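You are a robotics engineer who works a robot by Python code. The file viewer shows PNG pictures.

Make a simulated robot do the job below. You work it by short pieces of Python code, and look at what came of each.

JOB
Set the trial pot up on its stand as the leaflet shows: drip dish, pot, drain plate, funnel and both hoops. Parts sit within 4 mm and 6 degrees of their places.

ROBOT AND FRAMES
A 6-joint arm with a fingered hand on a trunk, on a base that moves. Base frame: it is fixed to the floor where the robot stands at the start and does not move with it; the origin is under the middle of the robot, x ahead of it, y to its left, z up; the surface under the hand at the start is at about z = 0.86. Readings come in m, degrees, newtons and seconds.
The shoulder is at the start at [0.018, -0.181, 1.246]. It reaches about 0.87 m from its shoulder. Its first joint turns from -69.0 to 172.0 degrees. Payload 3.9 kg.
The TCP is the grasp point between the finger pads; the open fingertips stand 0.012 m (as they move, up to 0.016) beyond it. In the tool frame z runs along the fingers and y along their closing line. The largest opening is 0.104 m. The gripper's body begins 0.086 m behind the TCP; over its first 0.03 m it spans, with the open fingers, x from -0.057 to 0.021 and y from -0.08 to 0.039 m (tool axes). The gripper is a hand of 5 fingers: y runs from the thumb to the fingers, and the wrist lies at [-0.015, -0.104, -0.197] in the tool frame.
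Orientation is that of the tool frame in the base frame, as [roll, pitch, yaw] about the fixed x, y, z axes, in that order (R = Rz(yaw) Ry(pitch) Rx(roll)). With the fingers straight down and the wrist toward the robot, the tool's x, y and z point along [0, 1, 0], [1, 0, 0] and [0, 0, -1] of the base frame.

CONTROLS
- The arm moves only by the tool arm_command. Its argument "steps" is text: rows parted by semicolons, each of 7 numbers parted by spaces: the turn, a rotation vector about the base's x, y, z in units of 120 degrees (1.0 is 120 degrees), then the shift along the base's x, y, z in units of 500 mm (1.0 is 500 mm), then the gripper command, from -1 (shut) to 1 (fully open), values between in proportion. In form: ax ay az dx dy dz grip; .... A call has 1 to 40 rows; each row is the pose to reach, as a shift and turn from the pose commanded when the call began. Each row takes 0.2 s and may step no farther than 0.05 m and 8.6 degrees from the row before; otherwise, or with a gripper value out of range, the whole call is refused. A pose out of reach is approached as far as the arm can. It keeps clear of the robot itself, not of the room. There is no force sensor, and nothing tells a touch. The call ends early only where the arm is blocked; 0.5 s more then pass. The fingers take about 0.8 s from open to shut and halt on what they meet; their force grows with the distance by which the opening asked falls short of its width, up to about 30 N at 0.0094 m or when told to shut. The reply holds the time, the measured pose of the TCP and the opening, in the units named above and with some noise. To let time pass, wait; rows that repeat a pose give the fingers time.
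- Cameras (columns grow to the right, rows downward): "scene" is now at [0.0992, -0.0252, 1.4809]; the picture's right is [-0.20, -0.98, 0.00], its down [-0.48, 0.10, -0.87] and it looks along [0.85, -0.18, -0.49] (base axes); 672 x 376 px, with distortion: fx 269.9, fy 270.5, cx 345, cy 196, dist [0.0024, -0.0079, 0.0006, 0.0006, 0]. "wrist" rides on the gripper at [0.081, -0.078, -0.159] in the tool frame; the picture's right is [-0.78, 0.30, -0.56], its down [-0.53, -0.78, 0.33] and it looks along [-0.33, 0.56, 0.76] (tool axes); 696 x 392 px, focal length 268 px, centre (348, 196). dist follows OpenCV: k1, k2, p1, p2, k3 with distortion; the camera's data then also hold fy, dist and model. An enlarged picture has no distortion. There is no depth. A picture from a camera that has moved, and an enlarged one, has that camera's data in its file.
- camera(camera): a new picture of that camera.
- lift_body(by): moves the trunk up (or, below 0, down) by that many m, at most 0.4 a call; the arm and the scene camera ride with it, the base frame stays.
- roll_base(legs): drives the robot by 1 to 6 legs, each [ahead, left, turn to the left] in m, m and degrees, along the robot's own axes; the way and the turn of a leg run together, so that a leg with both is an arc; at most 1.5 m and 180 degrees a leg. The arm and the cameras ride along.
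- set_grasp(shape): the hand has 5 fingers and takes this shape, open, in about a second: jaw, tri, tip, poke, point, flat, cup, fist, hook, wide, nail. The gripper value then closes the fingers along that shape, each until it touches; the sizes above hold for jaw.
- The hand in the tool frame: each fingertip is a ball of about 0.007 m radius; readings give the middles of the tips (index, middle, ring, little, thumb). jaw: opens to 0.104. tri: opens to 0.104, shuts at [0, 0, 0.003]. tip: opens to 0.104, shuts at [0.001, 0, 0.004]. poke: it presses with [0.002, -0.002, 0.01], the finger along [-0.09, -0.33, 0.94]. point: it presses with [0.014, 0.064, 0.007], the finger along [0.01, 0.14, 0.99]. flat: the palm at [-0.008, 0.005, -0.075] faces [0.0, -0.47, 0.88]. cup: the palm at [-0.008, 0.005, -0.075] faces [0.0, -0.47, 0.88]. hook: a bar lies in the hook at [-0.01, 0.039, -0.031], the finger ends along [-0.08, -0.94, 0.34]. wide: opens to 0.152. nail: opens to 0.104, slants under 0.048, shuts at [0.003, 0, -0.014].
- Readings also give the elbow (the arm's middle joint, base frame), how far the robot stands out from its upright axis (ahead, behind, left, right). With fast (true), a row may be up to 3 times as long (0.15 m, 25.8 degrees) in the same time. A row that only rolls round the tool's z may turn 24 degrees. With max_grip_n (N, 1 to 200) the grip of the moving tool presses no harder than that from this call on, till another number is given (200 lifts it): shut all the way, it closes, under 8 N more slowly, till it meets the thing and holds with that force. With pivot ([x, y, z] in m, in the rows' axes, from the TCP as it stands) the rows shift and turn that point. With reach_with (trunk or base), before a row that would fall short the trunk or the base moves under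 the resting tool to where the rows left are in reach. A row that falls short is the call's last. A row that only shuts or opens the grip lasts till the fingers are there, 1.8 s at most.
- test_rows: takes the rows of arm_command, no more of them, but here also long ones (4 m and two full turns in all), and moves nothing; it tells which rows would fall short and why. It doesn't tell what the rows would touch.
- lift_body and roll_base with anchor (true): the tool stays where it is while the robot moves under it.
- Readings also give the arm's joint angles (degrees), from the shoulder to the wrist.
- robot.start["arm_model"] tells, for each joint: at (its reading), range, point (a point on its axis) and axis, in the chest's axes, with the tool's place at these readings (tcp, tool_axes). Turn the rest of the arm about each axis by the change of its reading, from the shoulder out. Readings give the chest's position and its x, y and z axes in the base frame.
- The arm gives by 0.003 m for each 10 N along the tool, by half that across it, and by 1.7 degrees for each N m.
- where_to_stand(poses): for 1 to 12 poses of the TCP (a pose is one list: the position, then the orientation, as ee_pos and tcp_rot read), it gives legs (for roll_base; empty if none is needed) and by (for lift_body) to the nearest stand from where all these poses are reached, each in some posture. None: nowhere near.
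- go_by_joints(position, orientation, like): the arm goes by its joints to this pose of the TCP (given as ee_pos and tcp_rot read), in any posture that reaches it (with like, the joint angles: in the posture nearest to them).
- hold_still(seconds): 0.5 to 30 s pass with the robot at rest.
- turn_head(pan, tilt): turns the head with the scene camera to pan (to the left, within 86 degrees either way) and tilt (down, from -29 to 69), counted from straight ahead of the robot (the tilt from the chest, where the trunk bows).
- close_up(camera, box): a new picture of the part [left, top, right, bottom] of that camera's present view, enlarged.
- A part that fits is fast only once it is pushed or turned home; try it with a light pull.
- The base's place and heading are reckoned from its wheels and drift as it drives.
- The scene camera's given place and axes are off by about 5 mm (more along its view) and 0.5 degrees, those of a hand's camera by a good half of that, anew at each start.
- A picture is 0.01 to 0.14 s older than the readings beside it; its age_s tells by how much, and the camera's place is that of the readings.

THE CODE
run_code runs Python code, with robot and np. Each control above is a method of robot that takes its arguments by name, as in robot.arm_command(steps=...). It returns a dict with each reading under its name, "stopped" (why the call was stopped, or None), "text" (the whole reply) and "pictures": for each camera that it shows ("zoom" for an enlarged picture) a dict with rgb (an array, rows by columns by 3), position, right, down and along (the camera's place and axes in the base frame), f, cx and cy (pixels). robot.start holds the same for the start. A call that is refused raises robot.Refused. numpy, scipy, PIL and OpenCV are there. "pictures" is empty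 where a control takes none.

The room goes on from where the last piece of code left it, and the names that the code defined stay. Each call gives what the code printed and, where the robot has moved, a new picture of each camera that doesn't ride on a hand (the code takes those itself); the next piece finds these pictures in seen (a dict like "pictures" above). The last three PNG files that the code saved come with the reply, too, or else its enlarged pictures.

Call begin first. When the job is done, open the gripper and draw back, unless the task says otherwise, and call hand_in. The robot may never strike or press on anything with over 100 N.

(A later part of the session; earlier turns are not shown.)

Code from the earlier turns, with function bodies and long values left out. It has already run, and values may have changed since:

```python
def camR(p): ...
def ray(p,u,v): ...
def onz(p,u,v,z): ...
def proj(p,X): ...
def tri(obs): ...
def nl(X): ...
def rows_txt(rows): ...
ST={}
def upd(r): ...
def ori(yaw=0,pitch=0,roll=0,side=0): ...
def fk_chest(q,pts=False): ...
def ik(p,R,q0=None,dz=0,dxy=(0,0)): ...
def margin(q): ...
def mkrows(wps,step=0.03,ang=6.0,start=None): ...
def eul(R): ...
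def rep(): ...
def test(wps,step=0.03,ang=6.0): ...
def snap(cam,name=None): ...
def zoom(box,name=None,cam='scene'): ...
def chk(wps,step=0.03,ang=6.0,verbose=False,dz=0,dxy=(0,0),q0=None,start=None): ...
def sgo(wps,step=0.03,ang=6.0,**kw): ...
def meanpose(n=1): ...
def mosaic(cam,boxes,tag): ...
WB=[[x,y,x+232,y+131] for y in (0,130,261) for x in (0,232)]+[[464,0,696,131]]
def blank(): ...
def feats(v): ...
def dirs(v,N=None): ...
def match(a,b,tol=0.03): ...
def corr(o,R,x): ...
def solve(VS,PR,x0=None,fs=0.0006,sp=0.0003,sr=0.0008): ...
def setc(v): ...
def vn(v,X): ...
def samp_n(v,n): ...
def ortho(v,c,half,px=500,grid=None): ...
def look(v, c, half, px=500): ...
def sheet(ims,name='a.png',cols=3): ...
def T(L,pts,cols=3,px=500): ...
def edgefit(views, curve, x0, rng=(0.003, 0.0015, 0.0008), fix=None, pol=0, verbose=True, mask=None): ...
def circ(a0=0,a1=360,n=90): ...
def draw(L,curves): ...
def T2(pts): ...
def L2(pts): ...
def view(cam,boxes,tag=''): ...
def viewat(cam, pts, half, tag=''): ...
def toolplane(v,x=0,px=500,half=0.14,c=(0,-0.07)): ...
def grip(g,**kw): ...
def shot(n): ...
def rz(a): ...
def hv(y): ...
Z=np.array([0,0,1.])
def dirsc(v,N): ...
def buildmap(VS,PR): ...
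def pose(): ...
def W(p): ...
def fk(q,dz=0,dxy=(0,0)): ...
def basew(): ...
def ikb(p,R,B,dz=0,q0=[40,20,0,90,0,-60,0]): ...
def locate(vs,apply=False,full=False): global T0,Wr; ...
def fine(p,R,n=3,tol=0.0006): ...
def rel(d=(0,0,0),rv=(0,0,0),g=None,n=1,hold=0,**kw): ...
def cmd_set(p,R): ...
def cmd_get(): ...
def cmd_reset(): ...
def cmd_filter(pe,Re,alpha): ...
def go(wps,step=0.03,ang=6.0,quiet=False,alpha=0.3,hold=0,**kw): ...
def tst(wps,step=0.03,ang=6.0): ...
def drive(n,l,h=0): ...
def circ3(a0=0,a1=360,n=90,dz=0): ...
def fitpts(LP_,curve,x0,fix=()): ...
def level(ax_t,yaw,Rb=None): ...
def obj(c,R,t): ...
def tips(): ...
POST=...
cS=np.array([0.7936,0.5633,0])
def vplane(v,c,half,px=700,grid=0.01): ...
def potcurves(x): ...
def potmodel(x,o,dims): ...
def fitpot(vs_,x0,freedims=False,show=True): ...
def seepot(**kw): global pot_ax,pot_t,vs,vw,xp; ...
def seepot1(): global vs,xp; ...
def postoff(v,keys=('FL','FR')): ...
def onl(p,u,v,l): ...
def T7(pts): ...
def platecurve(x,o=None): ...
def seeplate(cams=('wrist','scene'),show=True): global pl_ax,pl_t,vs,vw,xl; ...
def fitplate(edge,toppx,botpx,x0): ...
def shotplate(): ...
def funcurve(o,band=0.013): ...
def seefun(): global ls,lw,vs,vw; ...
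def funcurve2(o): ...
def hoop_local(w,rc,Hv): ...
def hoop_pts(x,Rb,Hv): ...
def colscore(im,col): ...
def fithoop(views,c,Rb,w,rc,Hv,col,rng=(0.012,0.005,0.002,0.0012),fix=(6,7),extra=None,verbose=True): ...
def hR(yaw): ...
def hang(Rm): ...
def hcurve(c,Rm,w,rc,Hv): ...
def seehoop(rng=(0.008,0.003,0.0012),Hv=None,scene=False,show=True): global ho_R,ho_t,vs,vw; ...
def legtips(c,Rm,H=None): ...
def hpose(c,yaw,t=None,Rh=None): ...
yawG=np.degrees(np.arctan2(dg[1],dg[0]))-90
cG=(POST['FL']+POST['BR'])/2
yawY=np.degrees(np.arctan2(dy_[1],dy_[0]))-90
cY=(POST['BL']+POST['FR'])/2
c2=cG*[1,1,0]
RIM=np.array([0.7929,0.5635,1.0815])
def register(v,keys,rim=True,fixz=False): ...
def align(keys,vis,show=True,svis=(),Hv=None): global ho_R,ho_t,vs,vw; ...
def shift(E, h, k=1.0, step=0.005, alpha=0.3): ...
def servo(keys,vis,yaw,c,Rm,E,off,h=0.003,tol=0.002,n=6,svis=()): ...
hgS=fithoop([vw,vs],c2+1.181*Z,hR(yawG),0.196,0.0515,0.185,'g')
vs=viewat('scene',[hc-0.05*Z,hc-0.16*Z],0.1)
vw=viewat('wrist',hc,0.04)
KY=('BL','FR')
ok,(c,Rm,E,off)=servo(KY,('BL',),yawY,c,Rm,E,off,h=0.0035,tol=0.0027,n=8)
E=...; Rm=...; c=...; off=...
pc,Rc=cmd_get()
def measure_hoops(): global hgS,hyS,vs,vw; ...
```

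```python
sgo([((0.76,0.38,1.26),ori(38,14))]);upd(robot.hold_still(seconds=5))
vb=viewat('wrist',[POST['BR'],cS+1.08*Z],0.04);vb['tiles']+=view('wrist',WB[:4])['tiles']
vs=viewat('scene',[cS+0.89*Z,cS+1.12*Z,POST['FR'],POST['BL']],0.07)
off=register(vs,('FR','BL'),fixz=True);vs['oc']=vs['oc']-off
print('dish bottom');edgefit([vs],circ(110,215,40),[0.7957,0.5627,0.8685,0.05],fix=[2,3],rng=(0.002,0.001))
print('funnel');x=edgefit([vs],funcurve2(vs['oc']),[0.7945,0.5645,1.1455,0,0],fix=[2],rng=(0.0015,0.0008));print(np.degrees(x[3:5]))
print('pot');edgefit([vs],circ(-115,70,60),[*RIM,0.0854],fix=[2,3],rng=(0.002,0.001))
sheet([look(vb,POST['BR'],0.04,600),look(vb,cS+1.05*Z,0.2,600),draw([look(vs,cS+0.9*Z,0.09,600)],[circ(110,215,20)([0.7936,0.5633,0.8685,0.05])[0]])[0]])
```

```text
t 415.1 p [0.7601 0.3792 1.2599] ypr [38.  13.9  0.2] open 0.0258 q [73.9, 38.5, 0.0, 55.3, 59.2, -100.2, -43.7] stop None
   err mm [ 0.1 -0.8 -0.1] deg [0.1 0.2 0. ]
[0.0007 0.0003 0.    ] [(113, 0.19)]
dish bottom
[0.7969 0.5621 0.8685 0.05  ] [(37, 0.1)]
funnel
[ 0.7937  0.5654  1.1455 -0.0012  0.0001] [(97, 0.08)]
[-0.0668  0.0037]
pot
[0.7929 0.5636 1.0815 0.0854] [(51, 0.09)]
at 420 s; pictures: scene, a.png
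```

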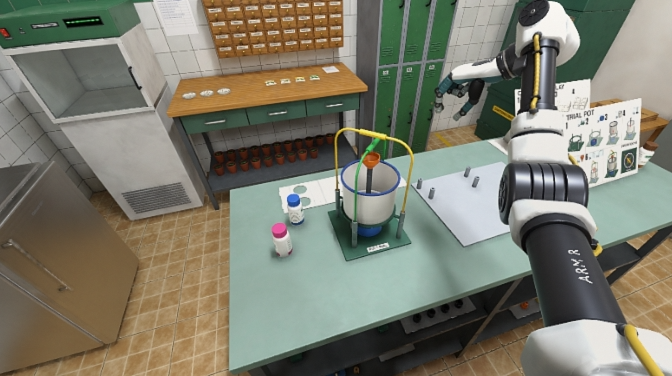

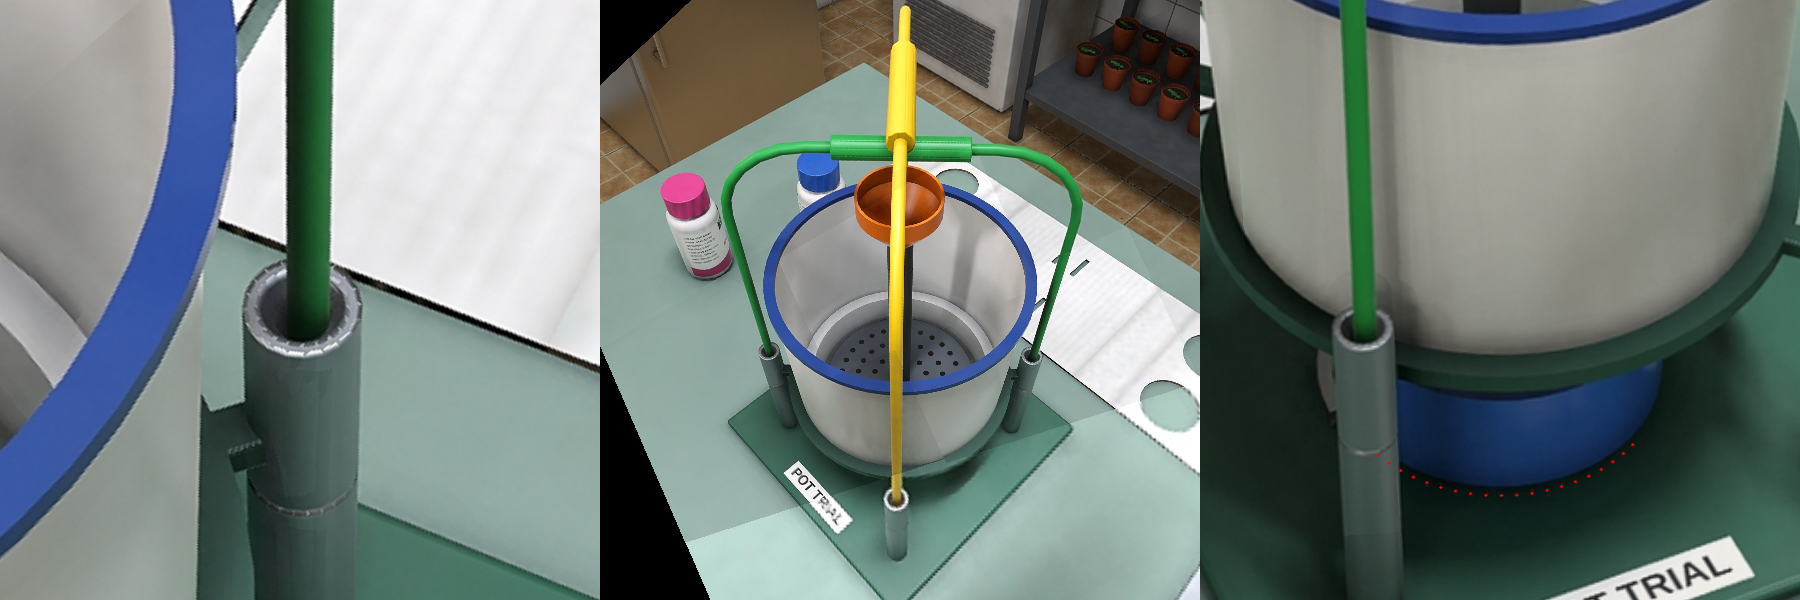

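```python
sgo([((0.68,0.40,1.22),ori(10,15),1),((0.64,0.45,1.16),ori(0,15),1)])
upd(robot.hold_still(seconds=3));print(ST['opening'])
upd(robot.turn_head(pan=-15,tilt=42))
vs=viewat('scene',[cS+1.12*Z,cS+0.95*Z],0.12)
sheet([look(vs,cS+1.04*Z,0.22,750)],cols=1)
```

```text
NOT MOVED: would fall short: row 7, 8 (row 7: the arm can't take that pose from this posture; short by 0.012 m and 1.0 degrees; another posture of the arm reaches the last pose; with reach_with the robot looks for a place from which the rows are in reach)
fingertips at the last pose, as now bent (base frame): [[0.783, 0.136, 1.161], [0.775, 0.12, 1.161], [0.73, 0.125, 1.211], [0.723, 0.116, 1.218], [0.742, 0.147, 1.151]]
6 [  3.  82.   0. 121.  56. -53.  37.] e0.0030
7 [ -0.  79.   0. 126.  47. -56.  45.] e0.0055
chk False rows 8 minmargin 18 maxstep 15 q [ -0.  79.   0. 126.  47. -56.  45.]
Traceback (most recent call last):
  File "code110", line 2, in <module>
    sgo([((0.68,0.40,1.22),ori(10,15),1),((0.64,0.45,1.16),ori(0,15),1)])
    ~~~^^^^^^^^^^^^^^^^^^^^^^^^^^^^^^^^^^^^^^^^^^^^^^^^^^^^^^^^^^^^^^^^^^
  File "code12", line 14, in sgo
    if 'would fall short: row' in t: print('NOT MOVED:',t);chk(wps,step,ang);raise RuntimeError('unreachable')
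                                                                             ^^^^^^^^^^^^^^^^^^^^^^^^^^^^^^^^^
RuntimeError: unreachable
at 420 s; pictures: scene
```

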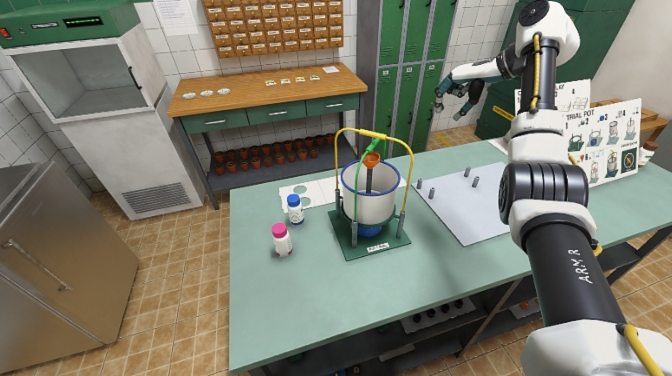

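```python
sgo([((0.70,0.31,1.27),ori(5,15),1)])
upd(robot.hold_still(seconds=3));print(ST['opening'])
vs=viewat('scene',[cS+1.14*Z,cS+0.93*Z],0.12)
sheet([look(vs,cS+1.04*Z,0.22,750)],cols=1)
```

```text
t 421.9 p [0.6988 0.3101 1.2712] ypr [ 4.7 14.8 -0.2] open 0.0961 q [48.7, 56.7, 0.0, 88.1, 59.6, -85.8, -4.5] stop None
   err mm [-1.2  0.1  1.2] deg [-0.2  0.2 -0.4]
0.0961
at 425 s; pictures: scene, a.png
```

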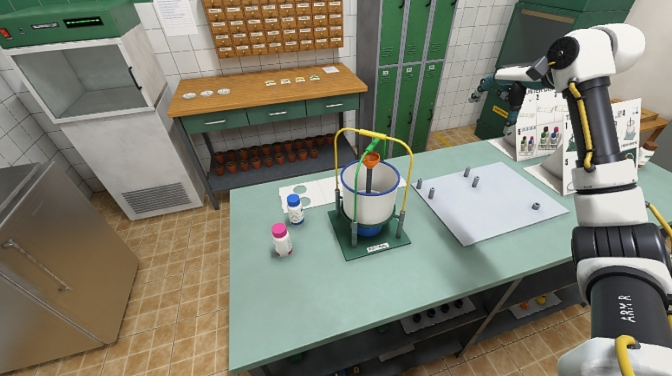

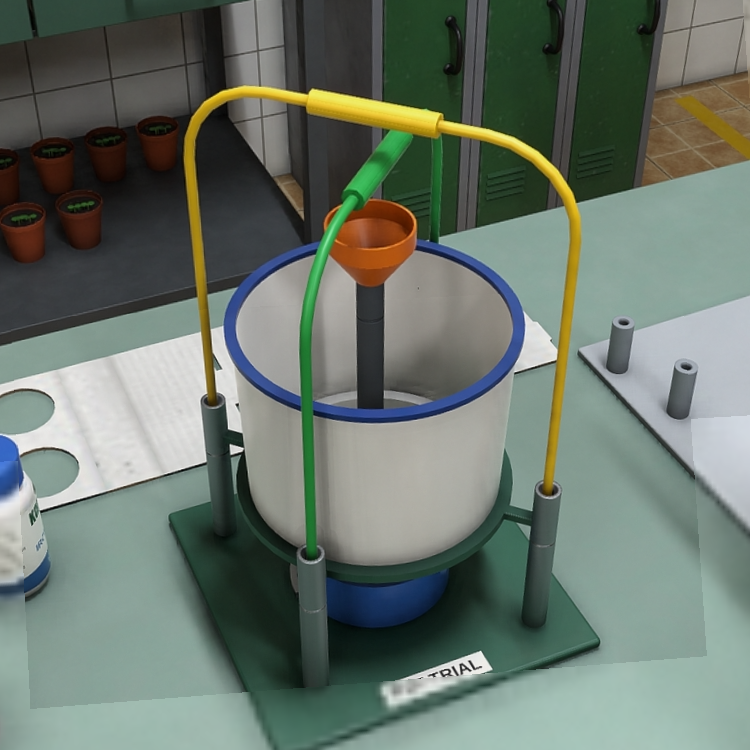

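Request:
hand_in()

```text
Handed in.
```

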